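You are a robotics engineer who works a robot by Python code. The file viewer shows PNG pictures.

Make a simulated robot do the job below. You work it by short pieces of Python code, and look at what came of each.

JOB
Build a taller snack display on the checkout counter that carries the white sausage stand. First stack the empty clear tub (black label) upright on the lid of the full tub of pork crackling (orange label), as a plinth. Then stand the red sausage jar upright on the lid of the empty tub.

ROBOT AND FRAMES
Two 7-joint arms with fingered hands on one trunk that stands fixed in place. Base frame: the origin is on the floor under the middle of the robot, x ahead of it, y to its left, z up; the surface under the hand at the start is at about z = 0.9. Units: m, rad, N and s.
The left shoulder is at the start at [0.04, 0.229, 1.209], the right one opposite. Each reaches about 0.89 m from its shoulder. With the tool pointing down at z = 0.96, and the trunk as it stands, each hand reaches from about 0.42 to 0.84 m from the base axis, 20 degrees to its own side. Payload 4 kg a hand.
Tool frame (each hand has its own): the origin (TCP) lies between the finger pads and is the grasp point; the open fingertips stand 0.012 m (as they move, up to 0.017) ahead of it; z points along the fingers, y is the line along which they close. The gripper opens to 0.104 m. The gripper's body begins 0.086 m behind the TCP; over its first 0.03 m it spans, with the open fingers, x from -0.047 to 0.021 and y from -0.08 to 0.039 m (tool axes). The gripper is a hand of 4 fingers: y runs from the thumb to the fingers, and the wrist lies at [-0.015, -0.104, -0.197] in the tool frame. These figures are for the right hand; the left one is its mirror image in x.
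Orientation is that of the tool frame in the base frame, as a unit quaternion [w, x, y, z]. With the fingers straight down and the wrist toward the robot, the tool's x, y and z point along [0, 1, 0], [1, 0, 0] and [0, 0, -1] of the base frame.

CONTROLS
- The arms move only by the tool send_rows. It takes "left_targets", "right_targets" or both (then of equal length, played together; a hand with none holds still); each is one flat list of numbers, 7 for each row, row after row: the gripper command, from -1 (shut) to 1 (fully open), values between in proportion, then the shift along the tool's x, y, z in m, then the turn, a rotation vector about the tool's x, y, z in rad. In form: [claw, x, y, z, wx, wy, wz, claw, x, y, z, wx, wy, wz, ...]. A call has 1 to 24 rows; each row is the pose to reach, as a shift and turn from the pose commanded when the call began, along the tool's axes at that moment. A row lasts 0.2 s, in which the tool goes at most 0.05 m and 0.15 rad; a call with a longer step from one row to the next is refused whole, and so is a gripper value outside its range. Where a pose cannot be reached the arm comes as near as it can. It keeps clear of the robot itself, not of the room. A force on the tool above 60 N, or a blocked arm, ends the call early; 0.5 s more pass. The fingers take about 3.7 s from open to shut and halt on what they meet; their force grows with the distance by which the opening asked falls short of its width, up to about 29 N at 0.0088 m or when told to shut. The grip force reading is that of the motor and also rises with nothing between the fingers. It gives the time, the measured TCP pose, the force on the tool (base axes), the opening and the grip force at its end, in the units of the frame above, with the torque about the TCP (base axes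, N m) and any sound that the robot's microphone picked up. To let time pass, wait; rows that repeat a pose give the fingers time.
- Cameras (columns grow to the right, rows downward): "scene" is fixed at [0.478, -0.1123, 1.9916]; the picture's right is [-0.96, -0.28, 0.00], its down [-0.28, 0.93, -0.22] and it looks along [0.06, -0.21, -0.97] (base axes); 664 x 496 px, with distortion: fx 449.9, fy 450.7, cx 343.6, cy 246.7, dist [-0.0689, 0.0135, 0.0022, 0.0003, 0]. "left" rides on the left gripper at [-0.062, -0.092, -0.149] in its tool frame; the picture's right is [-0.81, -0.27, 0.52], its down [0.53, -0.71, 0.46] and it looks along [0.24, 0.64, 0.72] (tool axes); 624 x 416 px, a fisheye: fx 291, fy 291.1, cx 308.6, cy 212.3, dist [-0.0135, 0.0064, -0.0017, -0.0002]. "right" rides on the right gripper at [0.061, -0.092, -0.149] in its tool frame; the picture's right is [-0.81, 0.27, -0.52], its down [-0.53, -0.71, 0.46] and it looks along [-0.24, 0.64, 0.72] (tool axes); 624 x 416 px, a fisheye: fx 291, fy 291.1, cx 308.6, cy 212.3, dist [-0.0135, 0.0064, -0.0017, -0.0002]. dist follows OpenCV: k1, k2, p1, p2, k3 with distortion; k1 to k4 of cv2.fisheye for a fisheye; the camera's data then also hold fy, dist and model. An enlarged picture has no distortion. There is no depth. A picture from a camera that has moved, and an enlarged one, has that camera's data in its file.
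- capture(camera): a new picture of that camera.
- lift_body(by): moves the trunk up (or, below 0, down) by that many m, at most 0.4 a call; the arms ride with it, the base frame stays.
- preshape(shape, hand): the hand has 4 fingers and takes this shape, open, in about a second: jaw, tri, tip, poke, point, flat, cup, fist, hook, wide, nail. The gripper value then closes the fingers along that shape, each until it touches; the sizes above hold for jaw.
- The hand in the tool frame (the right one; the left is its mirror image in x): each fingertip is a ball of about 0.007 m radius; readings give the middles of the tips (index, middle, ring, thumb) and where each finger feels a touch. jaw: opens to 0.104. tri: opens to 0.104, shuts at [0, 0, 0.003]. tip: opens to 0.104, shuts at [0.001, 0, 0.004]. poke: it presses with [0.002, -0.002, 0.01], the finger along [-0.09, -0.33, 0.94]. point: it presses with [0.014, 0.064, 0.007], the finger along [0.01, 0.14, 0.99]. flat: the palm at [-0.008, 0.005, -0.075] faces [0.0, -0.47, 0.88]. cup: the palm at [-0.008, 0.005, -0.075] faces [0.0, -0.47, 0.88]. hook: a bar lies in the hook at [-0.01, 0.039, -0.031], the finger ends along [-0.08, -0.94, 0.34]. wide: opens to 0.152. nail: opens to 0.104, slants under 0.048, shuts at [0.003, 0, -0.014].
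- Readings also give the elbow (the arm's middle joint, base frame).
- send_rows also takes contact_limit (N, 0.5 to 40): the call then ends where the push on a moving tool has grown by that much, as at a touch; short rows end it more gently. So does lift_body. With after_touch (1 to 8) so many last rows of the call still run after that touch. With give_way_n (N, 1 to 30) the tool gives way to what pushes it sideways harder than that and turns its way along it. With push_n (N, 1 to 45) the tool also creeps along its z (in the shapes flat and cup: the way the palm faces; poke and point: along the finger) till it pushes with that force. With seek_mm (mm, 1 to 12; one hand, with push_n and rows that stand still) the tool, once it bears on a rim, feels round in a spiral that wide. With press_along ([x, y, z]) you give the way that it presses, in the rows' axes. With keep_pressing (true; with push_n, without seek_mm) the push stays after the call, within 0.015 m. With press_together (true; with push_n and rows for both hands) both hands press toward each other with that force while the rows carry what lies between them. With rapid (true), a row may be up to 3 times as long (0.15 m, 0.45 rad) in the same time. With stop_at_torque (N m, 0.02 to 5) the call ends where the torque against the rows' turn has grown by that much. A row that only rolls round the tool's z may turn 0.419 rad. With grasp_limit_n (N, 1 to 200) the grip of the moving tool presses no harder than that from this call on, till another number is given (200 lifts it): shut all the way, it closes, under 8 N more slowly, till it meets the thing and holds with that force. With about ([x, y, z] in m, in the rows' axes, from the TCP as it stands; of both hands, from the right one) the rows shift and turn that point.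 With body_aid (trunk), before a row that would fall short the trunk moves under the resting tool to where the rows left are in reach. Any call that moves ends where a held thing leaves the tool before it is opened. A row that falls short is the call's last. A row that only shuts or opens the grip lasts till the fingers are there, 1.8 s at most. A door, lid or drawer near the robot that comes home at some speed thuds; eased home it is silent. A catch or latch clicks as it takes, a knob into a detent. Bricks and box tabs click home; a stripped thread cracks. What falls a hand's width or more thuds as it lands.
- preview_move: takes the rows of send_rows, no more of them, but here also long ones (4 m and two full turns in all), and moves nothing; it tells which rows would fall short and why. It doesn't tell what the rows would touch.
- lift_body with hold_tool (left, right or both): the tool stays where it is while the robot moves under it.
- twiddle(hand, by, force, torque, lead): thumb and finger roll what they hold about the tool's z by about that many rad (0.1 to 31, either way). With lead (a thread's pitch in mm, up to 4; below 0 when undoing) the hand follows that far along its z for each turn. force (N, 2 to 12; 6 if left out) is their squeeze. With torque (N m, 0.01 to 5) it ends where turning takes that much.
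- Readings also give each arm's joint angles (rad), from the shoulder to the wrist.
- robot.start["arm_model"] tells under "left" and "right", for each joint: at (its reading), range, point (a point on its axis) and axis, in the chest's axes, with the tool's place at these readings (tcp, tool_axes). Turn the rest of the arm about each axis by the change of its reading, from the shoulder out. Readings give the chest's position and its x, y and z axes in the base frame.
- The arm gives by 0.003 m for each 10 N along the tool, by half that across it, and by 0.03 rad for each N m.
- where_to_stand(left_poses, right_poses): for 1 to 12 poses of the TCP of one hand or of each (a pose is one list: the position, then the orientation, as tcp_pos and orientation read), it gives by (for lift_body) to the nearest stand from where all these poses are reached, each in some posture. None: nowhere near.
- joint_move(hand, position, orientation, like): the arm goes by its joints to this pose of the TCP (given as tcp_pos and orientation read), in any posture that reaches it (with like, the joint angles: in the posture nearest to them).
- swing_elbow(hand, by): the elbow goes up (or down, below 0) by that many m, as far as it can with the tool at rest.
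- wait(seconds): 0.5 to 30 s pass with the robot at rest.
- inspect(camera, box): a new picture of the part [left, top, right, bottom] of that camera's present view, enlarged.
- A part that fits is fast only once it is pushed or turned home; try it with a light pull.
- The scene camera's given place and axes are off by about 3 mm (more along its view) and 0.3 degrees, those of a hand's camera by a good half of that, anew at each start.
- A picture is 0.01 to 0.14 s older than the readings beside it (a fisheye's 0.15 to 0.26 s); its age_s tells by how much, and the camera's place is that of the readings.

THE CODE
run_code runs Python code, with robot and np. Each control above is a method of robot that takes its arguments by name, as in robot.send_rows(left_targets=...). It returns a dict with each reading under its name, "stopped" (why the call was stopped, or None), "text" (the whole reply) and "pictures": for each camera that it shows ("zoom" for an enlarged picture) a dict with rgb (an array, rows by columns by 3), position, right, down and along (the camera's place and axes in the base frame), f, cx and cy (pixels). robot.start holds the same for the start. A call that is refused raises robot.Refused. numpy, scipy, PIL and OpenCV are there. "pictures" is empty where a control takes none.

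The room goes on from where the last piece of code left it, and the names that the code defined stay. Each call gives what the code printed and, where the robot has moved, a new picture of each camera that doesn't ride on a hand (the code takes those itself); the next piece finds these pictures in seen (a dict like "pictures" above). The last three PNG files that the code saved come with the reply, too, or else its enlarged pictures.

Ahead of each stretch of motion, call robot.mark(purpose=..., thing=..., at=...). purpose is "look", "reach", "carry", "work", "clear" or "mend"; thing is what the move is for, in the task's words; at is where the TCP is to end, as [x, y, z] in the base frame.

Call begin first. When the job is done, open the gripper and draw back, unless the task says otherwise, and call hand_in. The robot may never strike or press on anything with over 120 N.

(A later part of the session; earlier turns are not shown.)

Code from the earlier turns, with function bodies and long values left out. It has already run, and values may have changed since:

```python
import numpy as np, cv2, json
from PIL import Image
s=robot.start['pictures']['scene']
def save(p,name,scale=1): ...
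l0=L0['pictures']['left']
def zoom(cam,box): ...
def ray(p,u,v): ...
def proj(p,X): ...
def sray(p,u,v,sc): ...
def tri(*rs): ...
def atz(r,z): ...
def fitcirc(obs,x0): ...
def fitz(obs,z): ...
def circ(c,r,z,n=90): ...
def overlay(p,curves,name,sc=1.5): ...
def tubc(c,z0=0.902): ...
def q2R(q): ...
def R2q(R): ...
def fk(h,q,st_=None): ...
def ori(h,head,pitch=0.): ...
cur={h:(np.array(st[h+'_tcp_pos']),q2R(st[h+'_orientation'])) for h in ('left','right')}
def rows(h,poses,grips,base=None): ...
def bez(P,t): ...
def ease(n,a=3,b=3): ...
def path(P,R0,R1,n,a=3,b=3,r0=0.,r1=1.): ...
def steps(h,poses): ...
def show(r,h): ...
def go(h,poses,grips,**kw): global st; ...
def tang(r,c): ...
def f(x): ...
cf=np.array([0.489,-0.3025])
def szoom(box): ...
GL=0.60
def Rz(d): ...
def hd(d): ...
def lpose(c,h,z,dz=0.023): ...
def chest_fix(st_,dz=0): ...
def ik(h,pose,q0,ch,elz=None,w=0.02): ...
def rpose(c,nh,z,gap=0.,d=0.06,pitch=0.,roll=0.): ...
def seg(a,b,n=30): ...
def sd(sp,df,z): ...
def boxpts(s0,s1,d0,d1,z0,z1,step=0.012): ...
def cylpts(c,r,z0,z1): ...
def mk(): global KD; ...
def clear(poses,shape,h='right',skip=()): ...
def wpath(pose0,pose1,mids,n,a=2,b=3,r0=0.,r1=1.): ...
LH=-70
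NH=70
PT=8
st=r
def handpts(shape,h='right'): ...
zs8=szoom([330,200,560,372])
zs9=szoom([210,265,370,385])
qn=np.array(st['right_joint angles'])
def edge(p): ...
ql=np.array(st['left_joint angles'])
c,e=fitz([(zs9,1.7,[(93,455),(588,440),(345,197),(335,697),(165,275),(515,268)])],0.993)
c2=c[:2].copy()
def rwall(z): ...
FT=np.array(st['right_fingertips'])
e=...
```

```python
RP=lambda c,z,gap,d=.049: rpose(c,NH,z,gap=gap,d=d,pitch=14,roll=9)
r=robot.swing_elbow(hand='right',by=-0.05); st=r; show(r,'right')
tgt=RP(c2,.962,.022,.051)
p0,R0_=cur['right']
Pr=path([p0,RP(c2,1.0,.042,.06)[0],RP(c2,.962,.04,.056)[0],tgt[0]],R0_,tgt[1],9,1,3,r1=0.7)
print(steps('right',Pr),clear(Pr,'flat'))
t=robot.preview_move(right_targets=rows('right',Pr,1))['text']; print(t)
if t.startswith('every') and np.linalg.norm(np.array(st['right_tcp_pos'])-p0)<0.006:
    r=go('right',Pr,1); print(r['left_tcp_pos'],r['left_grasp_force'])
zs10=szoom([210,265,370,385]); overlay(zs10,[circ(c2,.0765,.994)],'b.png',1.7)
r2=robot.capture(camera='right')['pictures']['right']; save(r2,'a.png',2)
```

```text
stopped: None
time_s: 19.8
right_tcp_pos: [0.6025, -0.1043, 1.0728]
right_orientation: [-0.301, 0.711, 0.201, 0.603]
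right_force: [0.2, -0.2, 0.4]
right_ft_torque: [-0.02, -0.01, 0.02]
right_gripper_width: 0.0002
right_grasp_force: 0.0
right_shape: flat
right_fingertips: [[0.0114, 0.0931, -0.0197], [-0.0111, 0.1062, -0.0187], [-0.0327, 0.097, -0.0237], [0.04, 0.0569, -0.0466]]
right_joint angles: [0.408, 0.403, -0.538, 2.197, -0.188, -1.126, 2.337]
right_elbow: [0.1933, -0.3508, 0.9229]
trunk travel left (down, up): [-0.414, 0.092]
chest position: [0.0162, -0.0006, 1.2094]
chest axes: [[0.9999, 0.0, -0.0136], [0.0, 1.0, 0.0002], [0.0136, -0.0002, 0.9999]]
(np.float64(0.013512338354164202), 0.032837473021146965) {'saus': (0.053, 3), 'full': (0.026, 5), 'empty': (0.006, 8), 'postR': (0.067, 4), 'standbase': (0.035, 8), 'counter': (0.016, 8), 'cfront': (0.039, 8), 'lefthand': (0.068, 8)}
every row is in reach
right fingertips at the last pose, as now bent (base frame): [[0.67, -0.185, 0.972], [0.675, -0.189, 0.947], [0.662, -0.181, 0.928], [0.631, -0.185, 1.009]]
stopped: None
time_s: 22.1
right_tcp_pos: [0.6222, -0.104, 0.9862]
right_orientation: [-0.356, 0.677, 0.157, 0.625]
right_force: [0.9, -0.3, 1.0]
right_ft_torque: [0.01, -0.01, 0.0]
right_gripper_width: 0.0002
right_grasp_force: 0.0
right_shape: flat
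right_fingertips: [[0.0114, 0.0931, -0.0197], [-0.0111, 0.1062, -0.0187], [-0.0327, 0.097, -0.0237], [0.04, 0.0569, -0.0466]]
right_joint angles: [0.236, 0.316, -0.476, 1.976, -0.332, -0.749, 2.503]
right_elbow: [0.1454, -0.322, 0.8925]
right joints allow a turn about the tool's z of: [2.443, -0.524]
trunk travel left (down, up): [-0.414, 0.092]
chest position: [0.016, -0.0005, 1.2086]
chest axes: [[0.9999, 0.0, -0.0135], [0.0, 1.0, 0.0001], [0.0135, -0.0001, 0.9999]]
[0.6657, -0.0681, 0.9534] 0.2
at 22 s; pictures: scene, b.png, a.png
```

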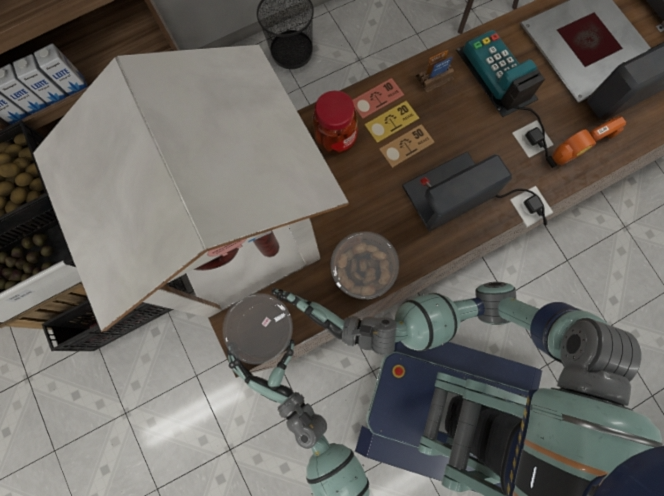

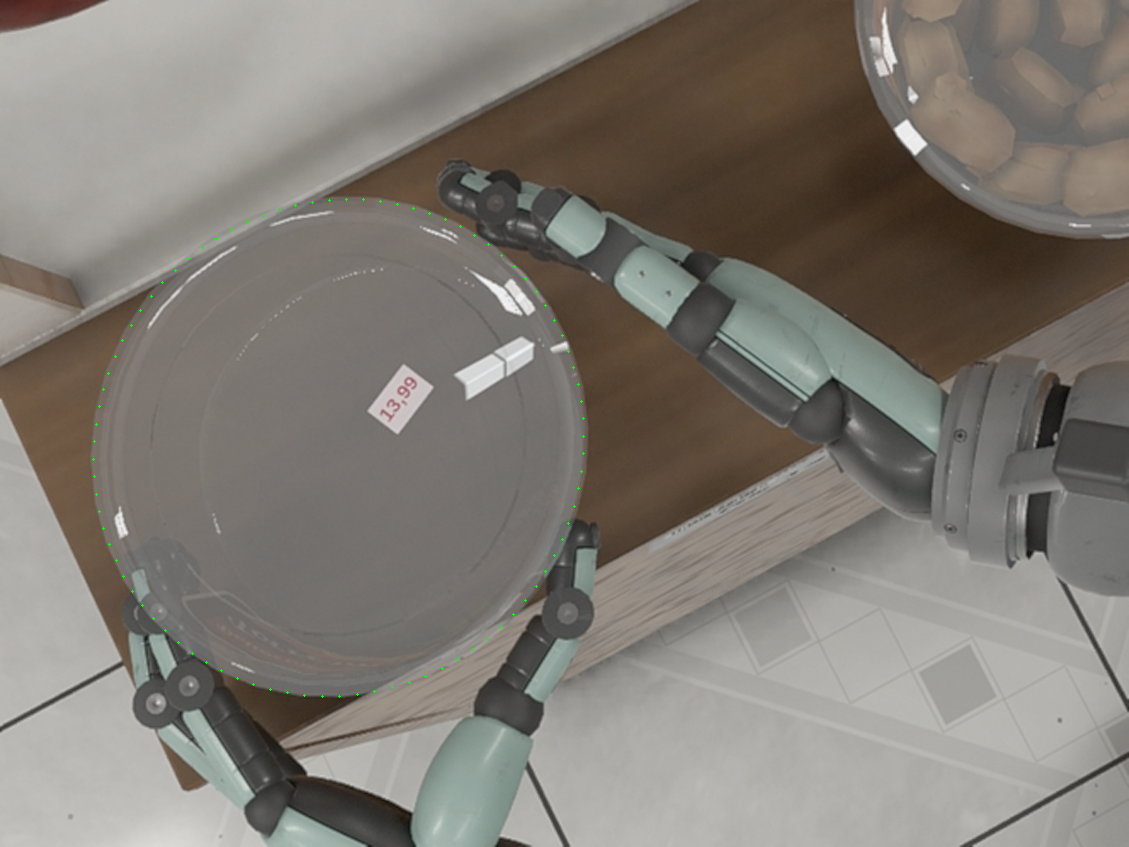

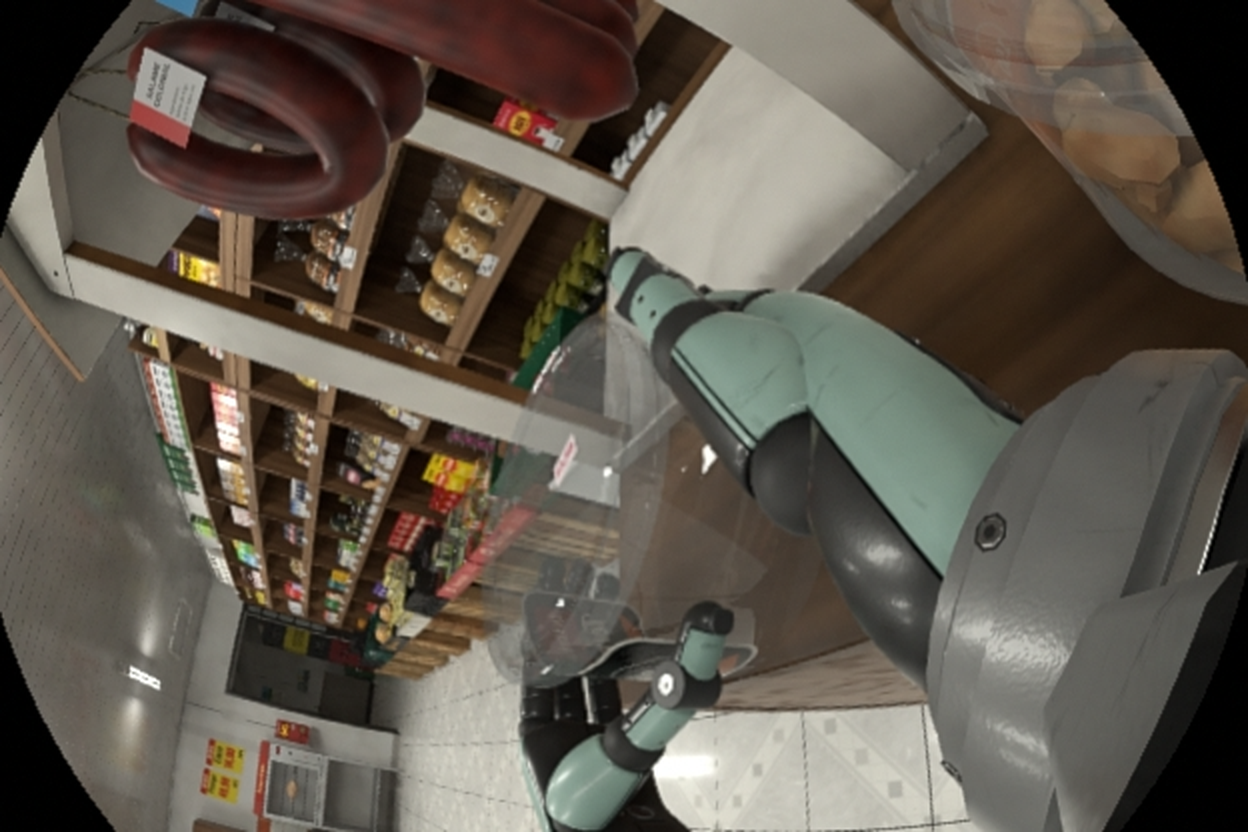

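```python
p0,R0_=cur['right']; dv=hd(88)
Pr=[(p0+dv*x,R0_) for x in (0.004,0.008,0.0105,0.0125,0.014,0.0155,0.017,0.0185)]
print(robot.preview_move(right_targets=rows('right',Pr,1))['text'])
r=go('right',Pr,1,contact_limit=4); show(r,'left')
zs11=szoom([210,265,370,385]); overlay(zs11,[circ(c2,.0765,.994)],'b.png',1.7)
r3=robot.capture(camera='right')['pictures']['right']; save(r3,'a.png',2)
```

```text
every row is in reach
right fingertips at the last pose, as now bent (base frame): [[0.67, -0.167, 0.972], [0.676, -0.17, 0.947], [0.663, -0.162, 0.928], [0.632, -0.167, 1.009]]
stopped: None
time_s: 24.2
right_tcp_pos: [0.6226, -0.0867, 0.9894]
right_orientation: [-0.354, 0.678, 0.157, 0.624]
right_force: [-1.8, -2.2, -0.6]
right_ft_torque: [-0.07, 0.02, -0.09]
right_gripper_width: 0.096
right_grasp_force: 0.1
right_shape: flat
right_fingertips: [[0.012, 0.0984, -0.0276], [-0.0111, 0.1062, -0.0187], [-0.0332, 0.0999, -0.0263], [0.04, 0.0569, -0.0466]]
right_touch: [-, -, [-0.0327, 0.0983, -0.0213], -]
right_joint angles: [0.241, 0.265, -0.492, 1.969, -0.368, -0.77, 2.489]
right_elbow: [0.1456, -0.3034, 0.8872]
right joints allow a turn about the tool's z of: [2.443, -0.524]
trunk travel left (down, up): [-0.414, 0.092]
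chest position: [0.016, -0.0004, 1.2086]
chest axes: [[0.9999, 0.0, -0.0134], [0.0, 1.0, 0.0], [0.0134, 0.0, 0.9999]]
stopped: None
time_s: 24.2
left_tcp_pos: [0.6657, -0.0682, 0.9525]
left_orientation: [0.578, 0.404, 0.581, -0.406]
left_force: [1.4, 1.8, 0.1]
left_ft_torque: [0.01, -0.02, 0.02]
left_gripper_width: 0.1218
left_grasp_force: 0.6
left_shape: wide
left_fingertips: [[-0.0056, 0.068, -0.003], [0.0106, 0.0678, 0.0002], [0.0284, 0.0669, -0.0042], [0.0003, -0.0678, -0.003]]
left_touch: [[-0.0065, 0.0618, -0.0031], [0.0106, 0.0622, 0.0005], -, [-0.0011, -0.0606, -0.0018]]
left_joint angles: [0.6, 0.244, -0.859, 1.428, -0.534, -0.22, 2.684]
left_elbow: [0.2455, 0.2915, 0.9387]
trunk travel left (down, up): [-0.414, 0.092]
chest position: [0.016, -0.0004, 1.2086]
chest axes: [[0.9999, 0.0, -0.0134], [0.0, 1.0, 0.0], [0.0134, 0.0, 0.9999]]
at 24 s; pictures: scene, b.png, a.png
```

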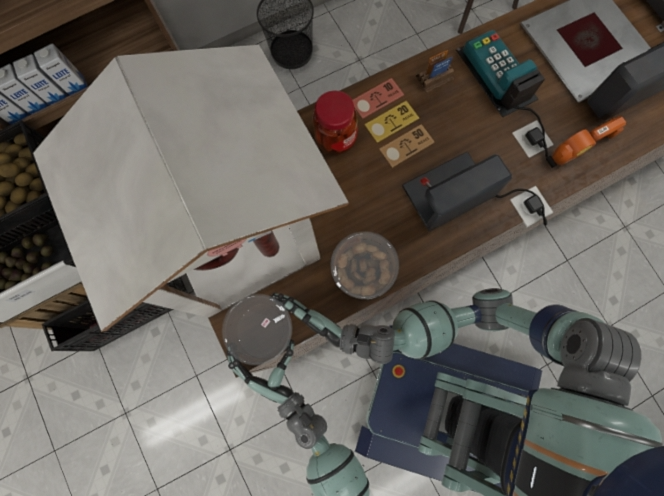

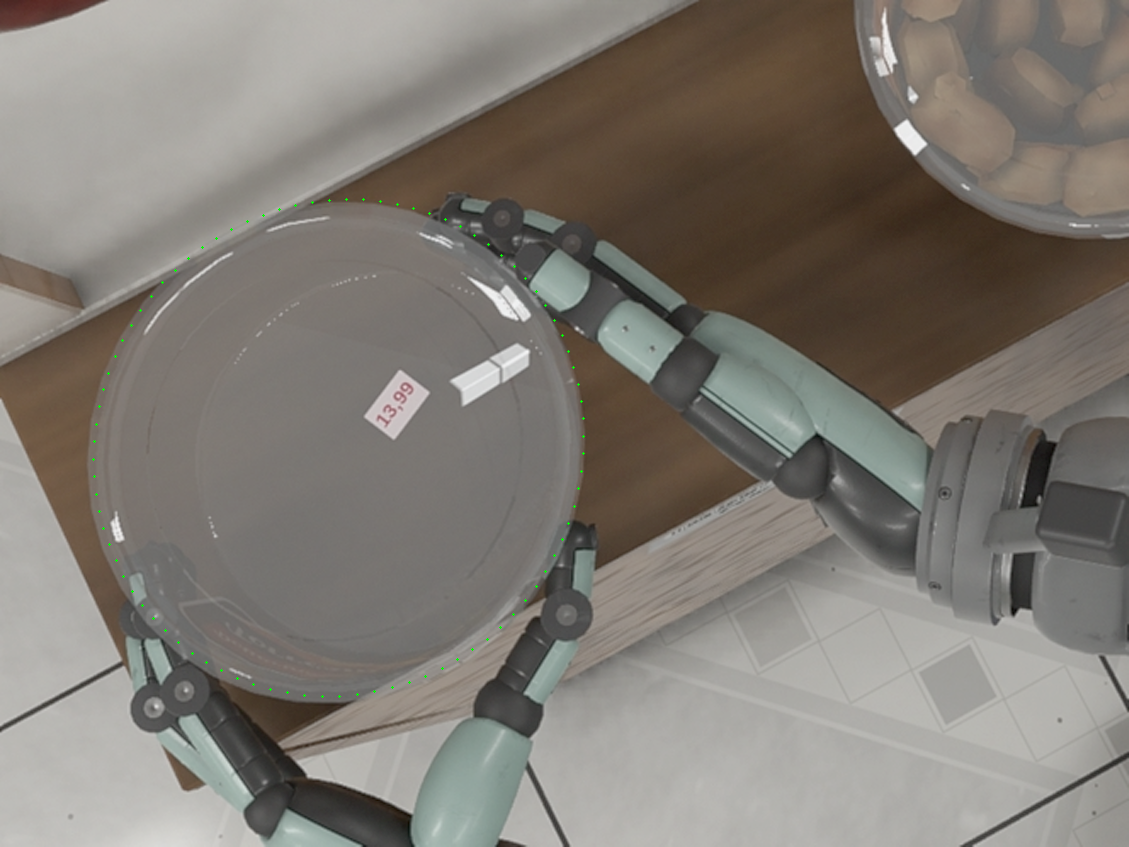

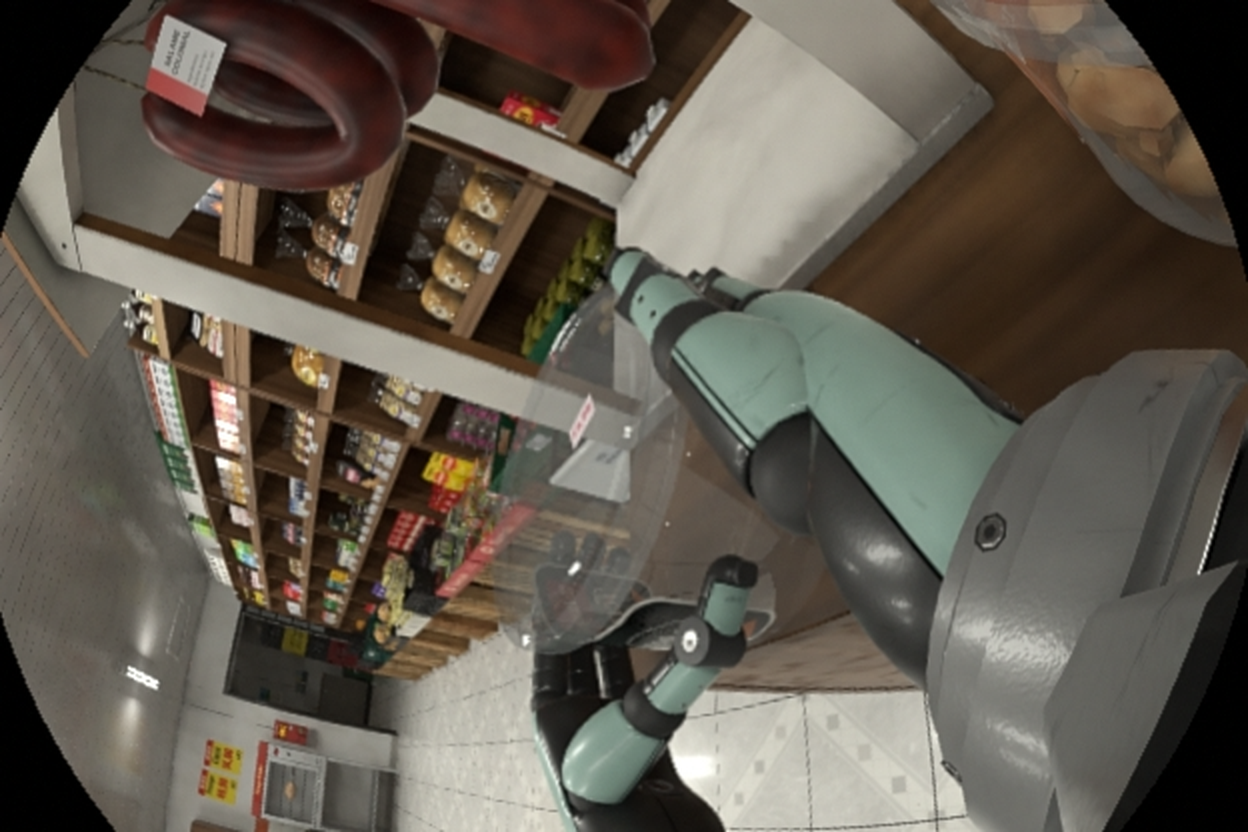

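```python
def go2(Lp,gl,Rp,gr,**kw):
    global st
    r=robot.send_rows(left_targets=rows('left',Lp,gl),right_targets=rows('right',Rp,gr),**kw); st=r
    for h,poses in (('left',Lp),('right',Rp)):
        m=(np.array(r[h+'_tcp_pos']),q2R(r[h+'_orientation']))
        if r['stopped'] or np.linalg.norm(m[0]-poses[-1][0])>0.008: cur[h]=m; print('resync',h)
        else: cur[h]=(np.array(poses[-1][0]),poses[-1][1])
    print(r['text']); return r
def both(D,extra=np.zeros(3)):
    return [(cur['left'][0]+d,cur['left'][1]) for d in D],[(cur['right'][0]+d+extra,cur['right'][1]) for d in D]
zl7=zoom('left',[225,135,445,400])
GL=0.53
robot.mark(purpose='carry',thing='empty clear tub (black label)',at=[*map(float,lpose(cf,LH,1.049,dz=.032)[0])])
D=[np.zeros(3)]*2+[np.array([-.003,.003,.022])*u for u in (0.15,0.45,0.8,1)]
Lp,Rp=both(D,0.002*hd(88))
r=go2(Lp,GL,Rp,1,grasp_limit_n=6)
zs12=szoom([210,265,370,385]); overlay(zs12,[circ(c2+[-.003,.003],.0765,.994+.022)],'b.png',1.7)
zl8=zoom('left',[225,135,445,400])
Image.fromarray(np.hstack([zl7['rgb'],zl8['rgb']])).save('a.png')
r4=robot.capture(camera='right')['pictures']['right']; save(r4,'c.png',2)
```

```text
time_s: 25.9
left_tcp_pos: [0.6624, -0.0644, 0.9755]
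left_orientation: [0.578, 0.404, 0.582, -0.405]
left_force: [0.4, 3.6, 0.4]
left_ft_torque: [0.02, 0.03, 0.01]
left_gripper_width: 0.1203
left_grasp_force: 6.3
left_shape: wide
left_fingertips: [[-0.0062, 0.067, -0.0018], [0.0111, 0.0665, 0.0004], [0.0273, 0.0675, -0.0046], [0.0, -0.0658, -0.0026]]
left_touch: [[-0.006, 0.0603, -0.0021], [0.0118, 0.0615, 0.001], -, [0.0008, -0.0601, -0.0009]]
left_joint angles: [0.627, 0.281, -0.878, 1.499, -0.401, -0.276, 2.594]
left_elbow: [0.2529, 0.3032, 0.9489]
right_tcp_pos: [0.6198, -0.0829, 1.0075]
right_orientation: [-0.351, 0.68, 0.157, 0.625]
right_force: [0.4, -4.7, -1.5]
right_ft_torque: [-0.15, 0.06, -0.2]
right_gripper_width: 0.096
right_grasp_force: 0.1
right_shape: flat
right_fingertips: [[0.0118, 0.0955, -0.0253], [-0.0105, 0.1061, -0.0202], [-0.0331, 0.0969, -0.0257], [0.04, 0.0569, -0.0466]]
right_touch: [-, -, [-0.0327, 0.0951, -0.0208], -]
right_joint angles: [0.272, 0.272, -0.508, 2.012, -0.347, -0.841, 2.473]
right_elbow: [0.1601, -0.304, 0.8918]
left joints allow a turn about the tool's z of: [1.396, -2.618]
right joints allow a turn about the tool's z of: [2.269, -0.873]
trunk travel left (down, up): [-0.414, 0.092]
chest position: [0.0161, -0.0004, 1.2086]
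chest axes: [[0.9999, 0.0, -0.0136], [0.0, 1.0, 0.0], [0.0136, 0.0, 0.9999]]
at 26 s; pictures: scene, b.png, a.png, c.png
```

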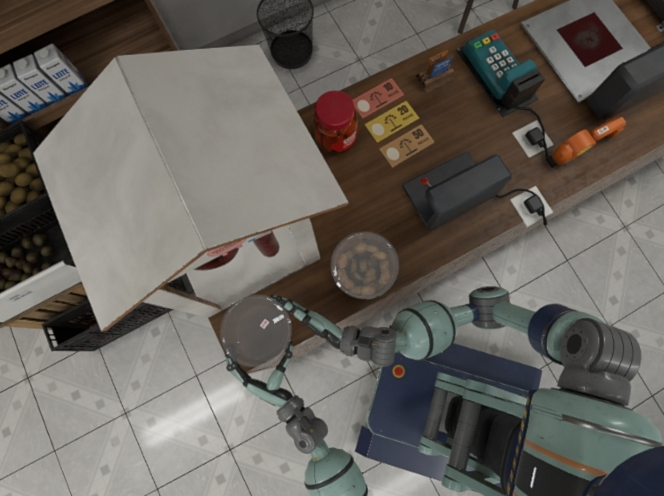

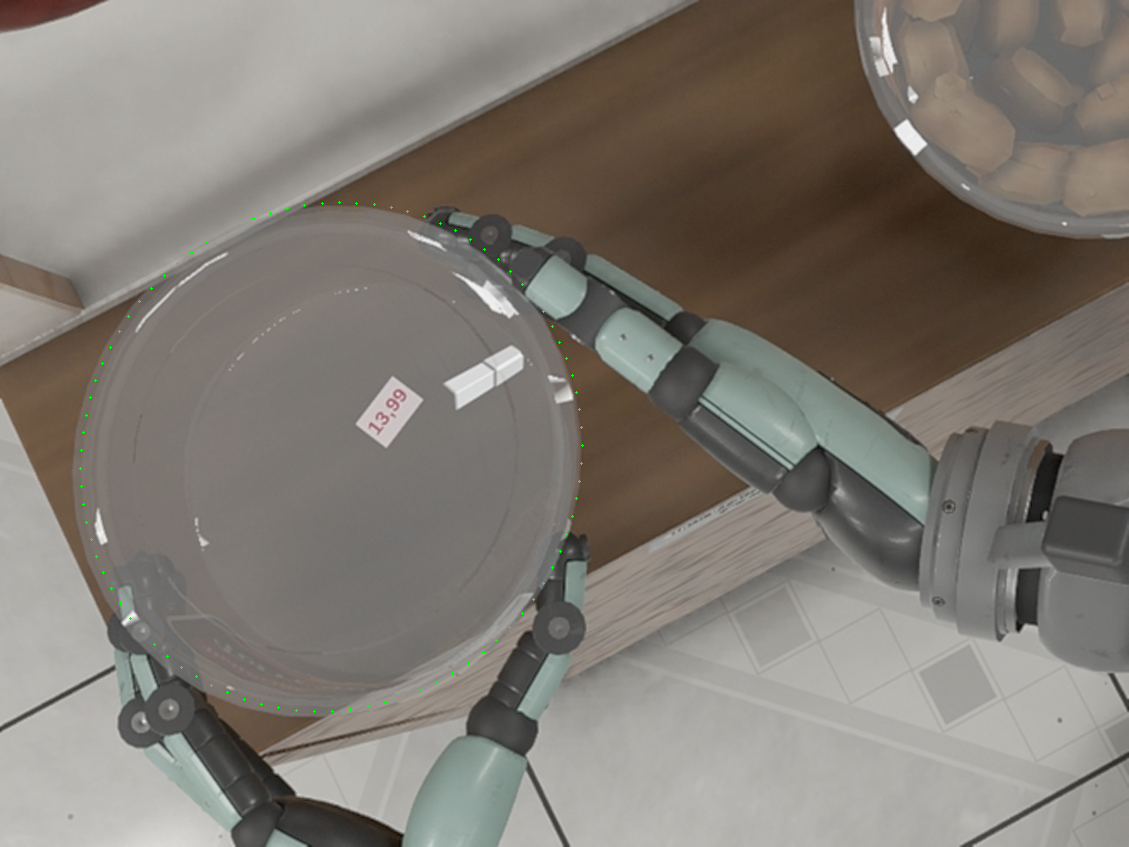

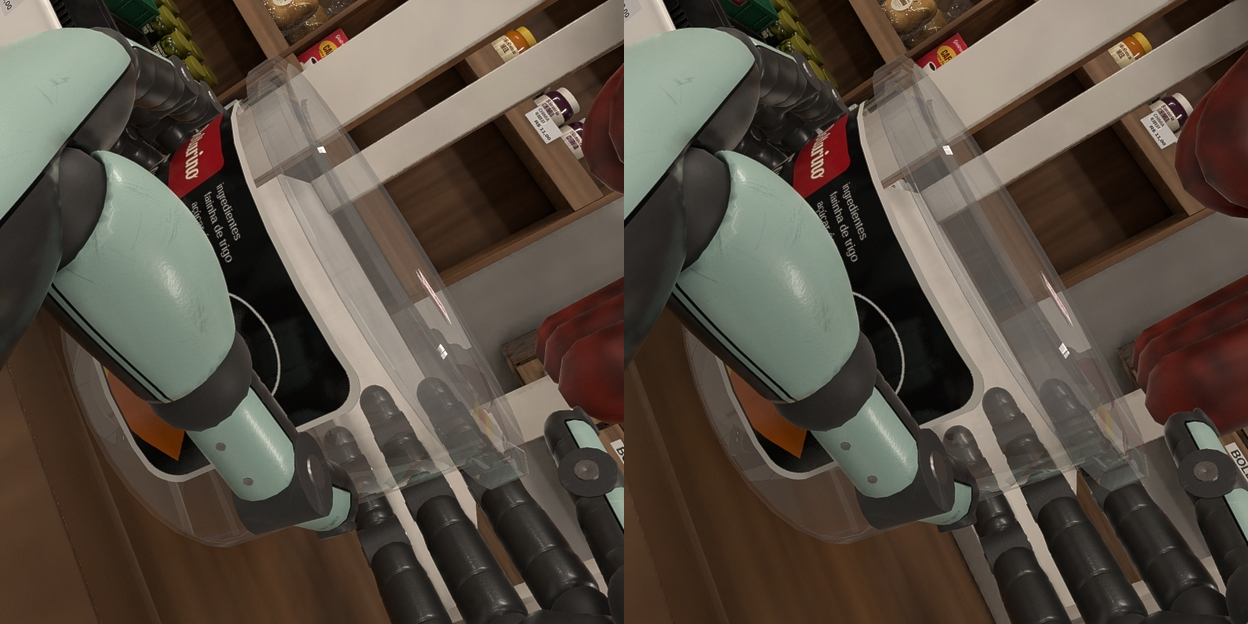

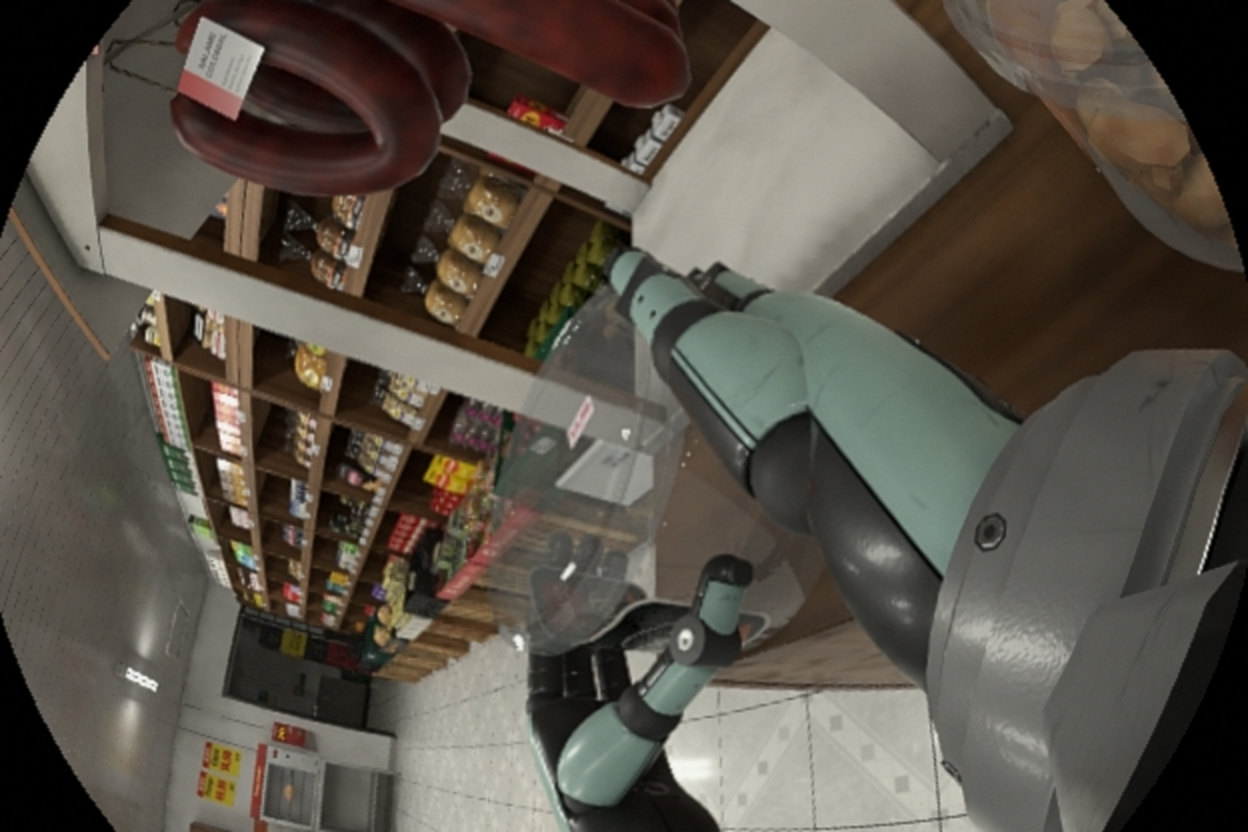

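```python
X,e=tri(sray(l0,1010,197,2),sray(s,538,492,2),sray(r3,610,45,2)); print('sausage tip',X,e,X[0]-X[1])
c,e=fitz([(zs12,1.7,[(74,465),(580,450),(335,205),(322,716),(150,285),(505,275)])],0.993+.022); print(c,e); c3=c[:2].copy()
A=np.array([*c3,0]); B=np.array([*cf,0])
PP=path([A,sd(0.48,0.75,0.002),sd(0.24,0.735,0.004),B+[0,0,0.0]],np.eye(3),np.eye(3),14,3,3)
D=[p-A for p,_ in PP]
print('rim gap to post',min(KD['postR'].query([*p[:2],1.1])[0] for p,_ in PP)-.077)
Lp,Rp=both(D)
print(steps('left',Lp),clear([(p+[0,0,.09],R) for p,R in Rp],'flat',skip=('empty','lefthand')),clear([(p+[0,0,.09],R) for p,R in Lp],'wide','left',skip=('empty','lefthand')))
t=robot.preview_move(left_targets=rows('left',Lp,GL),right_targets=rows('right',Rp,1))['text']; print(t)
if t.startswith('every') and X[0]-X[1]>0.925:
    z0=st['chest position'][2]
    r=robot.lift_body(by=0.09); st=r; print(r['text'])
    for h in cur: cur[h]=(cur[h][0]+[0,0,0.09],cur[h][1])
    ok=r['stopped'] is None and r['left_grasp_force']>3 and r['right_force'][1]<-2 and abs(r['left_tcp_pos'][2]-cur['left'][0][2])<0.004
    print(ok)
    if ok:
        Lp,Rp=both(D)
        t=robot.preview_move(left_targets=rows('left',Lp,GL),right_targets=rows('right',Rp,1))['text']; print(t)
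        if t.startswith('every'): r=go2(Lp,GL,Rp,1)
    zs13=szoom([290,205,450,325]); overlay(zs13,[circ(cf,.0765,.994+.112),circ(cf,.0765,.994)],'b.png',1.7)
    zl9=zoom('left',[195,135,445,415]); overlay(zl9,[circ(cf,.0765,.998),circ(cf,.064,1.016)],'a.png',1.6)
    r5=robot.capture(camera='right')['pictures']['right']; save(r5,'c.png',2)
```

```text
sausage tip [ 0.699  -0.2738  1.034 ] [0.0017, 0.0041, 0.0043] 0.9727999999999999
[ 0.6745 -0.0943  0.077 ] 0.0005255074801947257
rim gap to post 0.026926764135550396
(np.float64(0.02587927635347231), 0.0) {'saus': (0.064, 0), 'postR': (0.052, 5), 'full': (0.033, 13)} {'full': (0.039, 13)}
every row is in reach
left fingertips at the last pose, as now bent (base frame): [[0.54, -0.248, 0.981], [0.541, -0.25, 0.964], [0.54, -0.246, 0.948], [0.415, -0.294, 0.975]]
right fingertips at the last pose, as now bent (base frame): [[0.48, -0.375, 0.992], [0.486, -0.374, 0.967], [0.473, -0.366, 0.948], [0.443, -0.37, 1.029]]
time_s: 27.5
left_tcp_pos: [0.6649, -0.0652, 1.0636]
left_orientation: [0.578, 0.404, 0.582, -0.405]
left_force: [0.3, 3.1, 1.0]
left_ft_torque: [0.02, -0.01, 0.02]
left_gripper_width: 0.1201
left_grasp_force: 5.7
left_shape: wide
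left_fingertips: [[-0.0062, 0.067, -0.0018], [0.0111, 0.0665, 0.0004], [0.0273, 0.0675, -0.0046], [0.0002, -0.0655, -0.0024]]
left_touch: [[-0.0076, 0.0626, -0.0031], [0.0106, 0.0623, 0.001], -, [-0.0015, -0.0594, -0.0008]]
left_joint angles: [0.618, 0.276, -0.871, 1.497, -0.408, -0.272, 2.59]
left_elbow: [0.2514, 0.2989, 1.0349]
right_tcp_pos: [0.6215, -0.0829, 1.0978]
right_orientation: [-0.351, 0.68, 0.157, 0.624]
right_force: [-0.2, -4.2, -2.1]
right_ft_torque: [-0.15, 0.05, -0.22]
right_gripper_width: 0.096
right_grasp_force: 0.1
right_shape: flat
right_fingertips: [[0.0118, 0.0955, -0.0253], [-0.0105, 0.1061, -0.0202], [-0.0326, 0.0977, -0.0241], [0.04, 0.0569, -0.0466]]
right_touch: [-, -, [-0.0326, 0.0958, -0.019], -]
right_joint angles: [0.265, 0.271, -0.506, 2.012, -0.353, -0.84, 2.475]
right_elbow: [0.1535, -0.3073, 0.9826]
trunk travel left (down, up): [-0.504, 0.002]
chest position: [0.0169, -0.0008, 1.3002]
chest axes: [[0.9999, 0.0, -0.0137], [0.0, 1.0, 0.0001], [0.0137, -0.0001, 0.9999]]
True
every row is in reach
left fingertips at the last pose, as now bent (base frame): [[0.54, -0.249, 1.071], [0.54, -0.25, 1.054], [0.539, -0.247, 1.038], [0.416, -0.293, 1.065]]
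right fingertips at the last pose, as now bent (base frame): [[0.48, -0.376, 1.081], [0.486, -0.374, 1.056], [0.474, -0.366, 1.037], [0.443, -0.37, 1.118]]
time_s: 30.8
left_tcp_pos: [0.4784, -0.2715, 1.0642]
left_orientation: [0.579, 0.403, 0.582, -0.406]
left_force: [0.4, 4.4, 0.1]
left_ft_torque: [0.05, -0.02, 0.07]
left_gripper_width: 0.1216
left_grasp_force: 5.6
left_shape: wide
left_fingertips: [[-0.0055, 0.0678, -0.0034], [0.0111, 0.0665, 0.0004], [0.0273, 0.0675, -0.0046], [-0.0012, -0.065, -0.0016]]
left_touch: [[-0.0061, 0.0626, -0.002], [0.0112, 0.0623, 0.0012], -, [-0.0019, -0.059, -0.001]]
left_joint angles: [0.464, -0.077, -1.215, 1.62, -0.869, -0.766, 2.754]
left_elbow: [0.2024, 0.1764, 1.0003]
right_tcp_pos: [0.433, -0.2893, 1.0968]
right_orientation: [-0.351, 0.681, 0.157, 0.623]
right_force: [-1.2, -4.1, -1.4]
right_ft_torque: [-0.16, 0.11, -0.19]
right_gripper_width: 0.0
right_grasp_force: 0.1
right_shape: flat
right_fingertips: [[0.012, 0.0971, -0.0251], [-0.0105, 0.1061, -0.0202], [-0.0326, 0.0977, -0.0241], [0.04, 0.0569, -0.0466]]
right_touch: [-, -, [-0.0327, 0.0959, -0.0204], -]
right_joint angles: [-0.642, 0.695, 0.22, 2.477, -0.054, -0.45, 2.559]
right_elbow: [-0.09, -0.4561, 1.0713]
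left joints allow a turn about the tool's z of: [0.524, -2.269]
right joints allow a turn about the tool's z of: [2.967, -6.283]
trunk travel left (down, up): [-0.504, 0.002]
chest position: [0.017, 0.0001, 1.2993]
chest axes: [[0.9999, 0.0, -0.0133], [0.0, 1.0, 0.0], [0.0133, 0.0, 0.9999]]
at 31 s; pictures: scene, b.png, a.png, c.png
```

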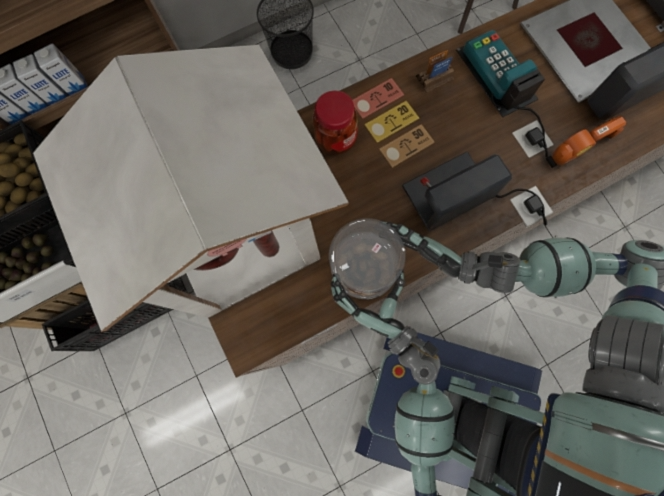

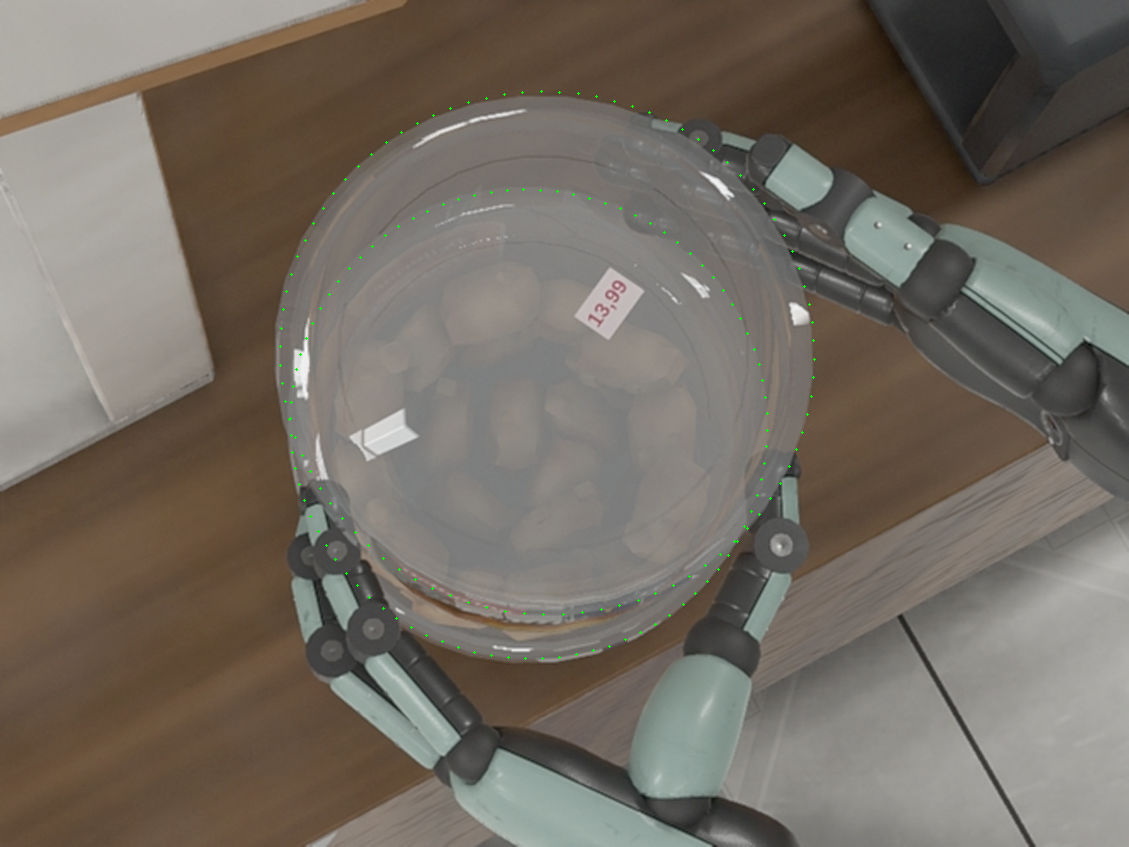

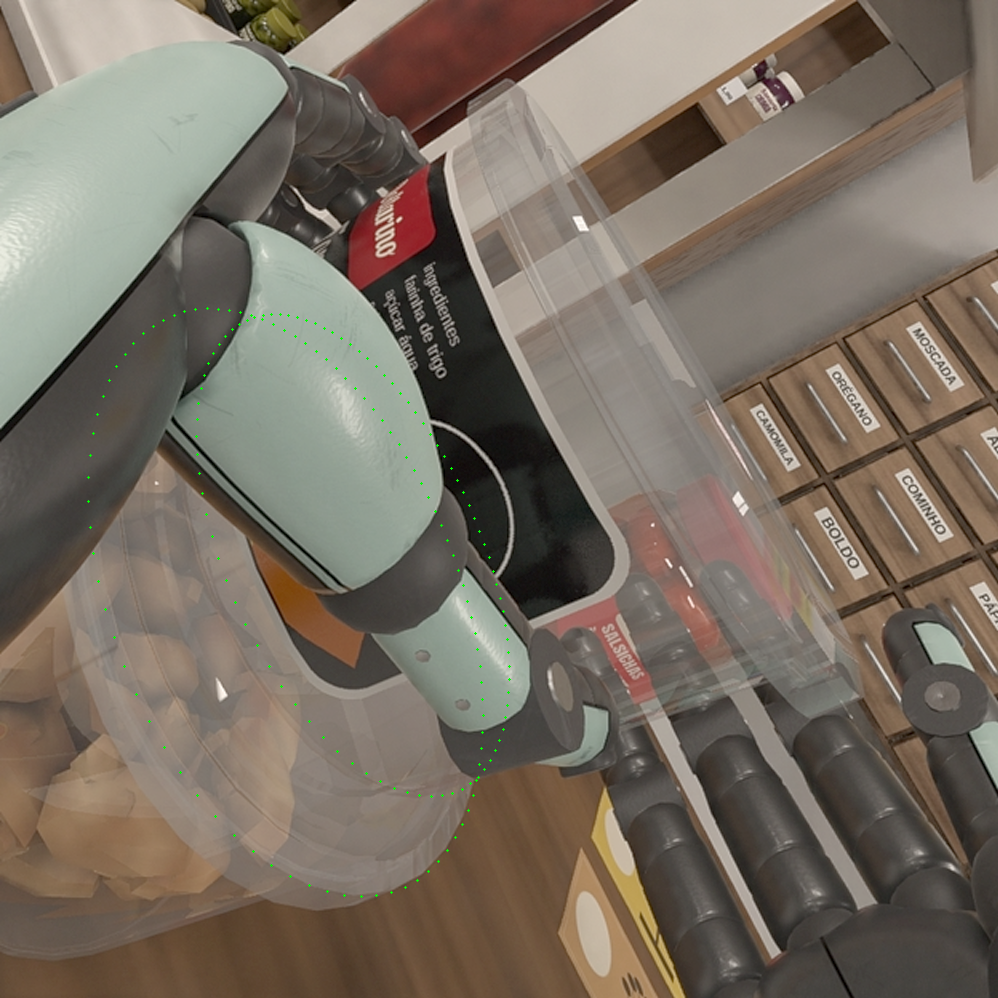

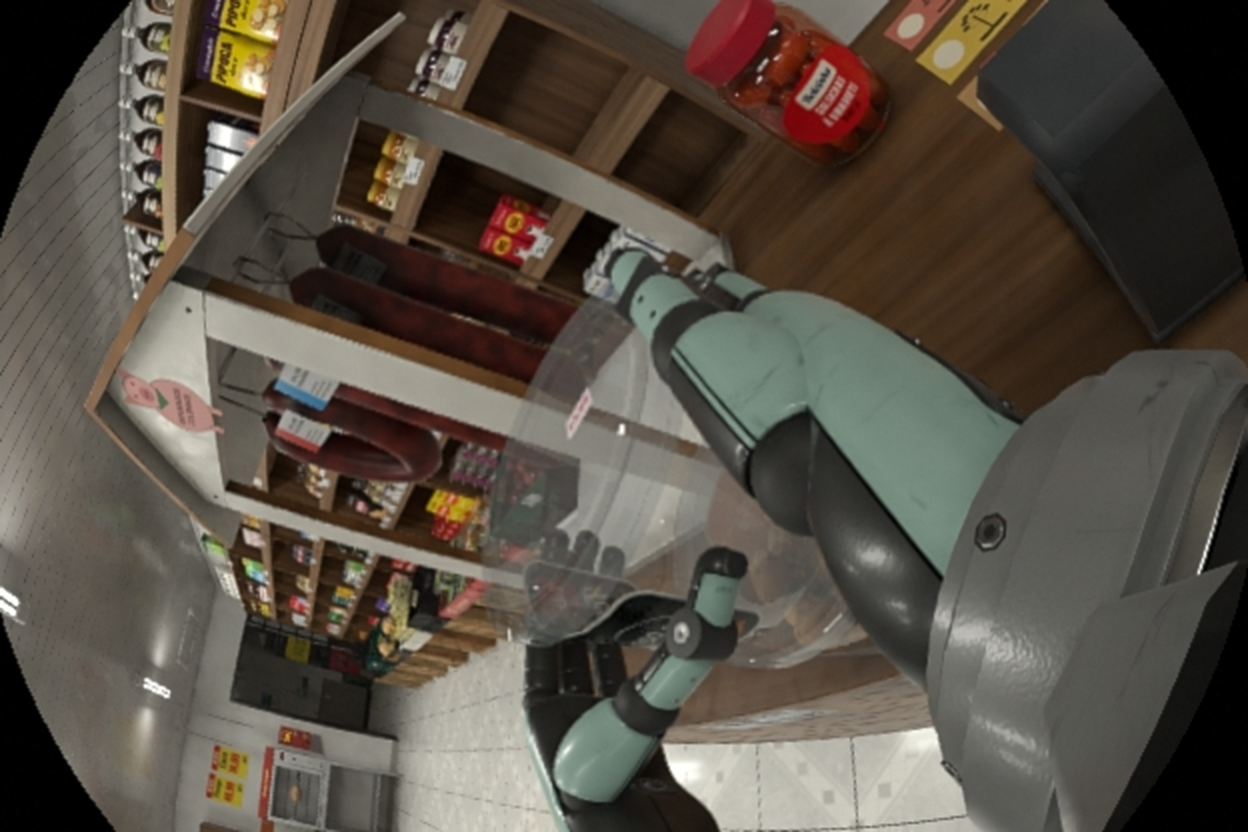

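```python
zr_j2=zoom('right',[330,0,460,100]); save(zr_j2,'c.png',1.5)
D=[np.array([-0.0005*u,-0.001*u,-z]) for u,z in ((.4,.004),(.8,.008),(1,.011),(1,.0135),(1,.0155),(1,.017),(1,.0185),(1,.02))]
Lp,Rp=both(D)
r=go2(Lp,GL,Rp,1,contact_limit=2.5)
zs14=szoom([290,205,450,325]); overlay(zs14,[circ(cf,.0765,.994+.095),circ(cf,.0765,.994)],'b.png',1.7)
zl10=zoom('left',[195,135,445,415]); overlay(zl10,[circ(cf,.0765,.998),circ(cf,.064,1.0)],'a.png',1.6)
```

```text
resync left
resync right
time_s: 32.6
left_tcp_pos: [0.4764, -0.2715, 1.053]
left_orientation: [0.579, 0.403, 0.582, -0.404]
left_force: [0.0, 3.7, 0.0]
left_ft_torque: [0.06, -0.07, 0.09]
left_gripper_width: 0.1215
left_grasp_force: 6.6
left_shape: wide
left_fingertips: [[-0.0055, 0.0678, -0.0034], [0.0111, 0.0665, 0.0004], [0.0273, 0.0675, -0.0046], [-0.0002, -0.0646, -0.0015]]
left_touch: [[-0.0055, 0.0619, -0.0024], [0.0106, 0.0631, 0.001], -, [-0.0014, -0.0591, -0.0005]]
left_joint angles: [0.553, -0.047, -1.326, 1.592, -0.881, -0.843, 2.896]
left_elbow: [0.2265, 0.1816, 1.0119]
right_tcp_pos: [0.4344, -0.2903, 1.0837]
right_orientation: [-0.346, 0.681, 0.158, 0.626]
right_force: [-0.8, -2.9, 1.2]
right_ft_torque: [-0.28, 0.01, -0.21]
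right_gripper_width: 0.0959
right_grasp_force: 0.2
right_shape: flat
right_fingertips: [[0.0121, 0.096, -0.0248], [-0.0105, 0.1061, -0.0202], [-0.032, 0.098, -0.0225], [0.04, 0.0569, -0.0466]]
right_touch: [-, -, [-0.0323, 0.0946, -0.0179], -]
right_joint angles: [-0.642, 0.665, 0.204, 2.442, -0.082, -0.41, 2.546]
right_elbow: [-0.0955, -0.447, 1.067]
left joints allow a turn about the tool's z of: [0.349, -2.269]
right joints allow a turn about the tool's z of: [2.967, -6.283]
trunk travel left (down, up): [-0.504, 0.003]
chest position: [0.0167, 0.0003, 1.2989]
chest axes: [[0.9999, 0.0, -0.013], [0.0, 1.0, -0.0001], [0.013, 0.0001, 0.9999]]
stopped in row 6 (right hand): the force on the tool changed by as much as was asked; the commanded pose now lies on the row's line, as far along as the tool got
at 33 s; pictures: scene, c.png, b.png, a.png
```

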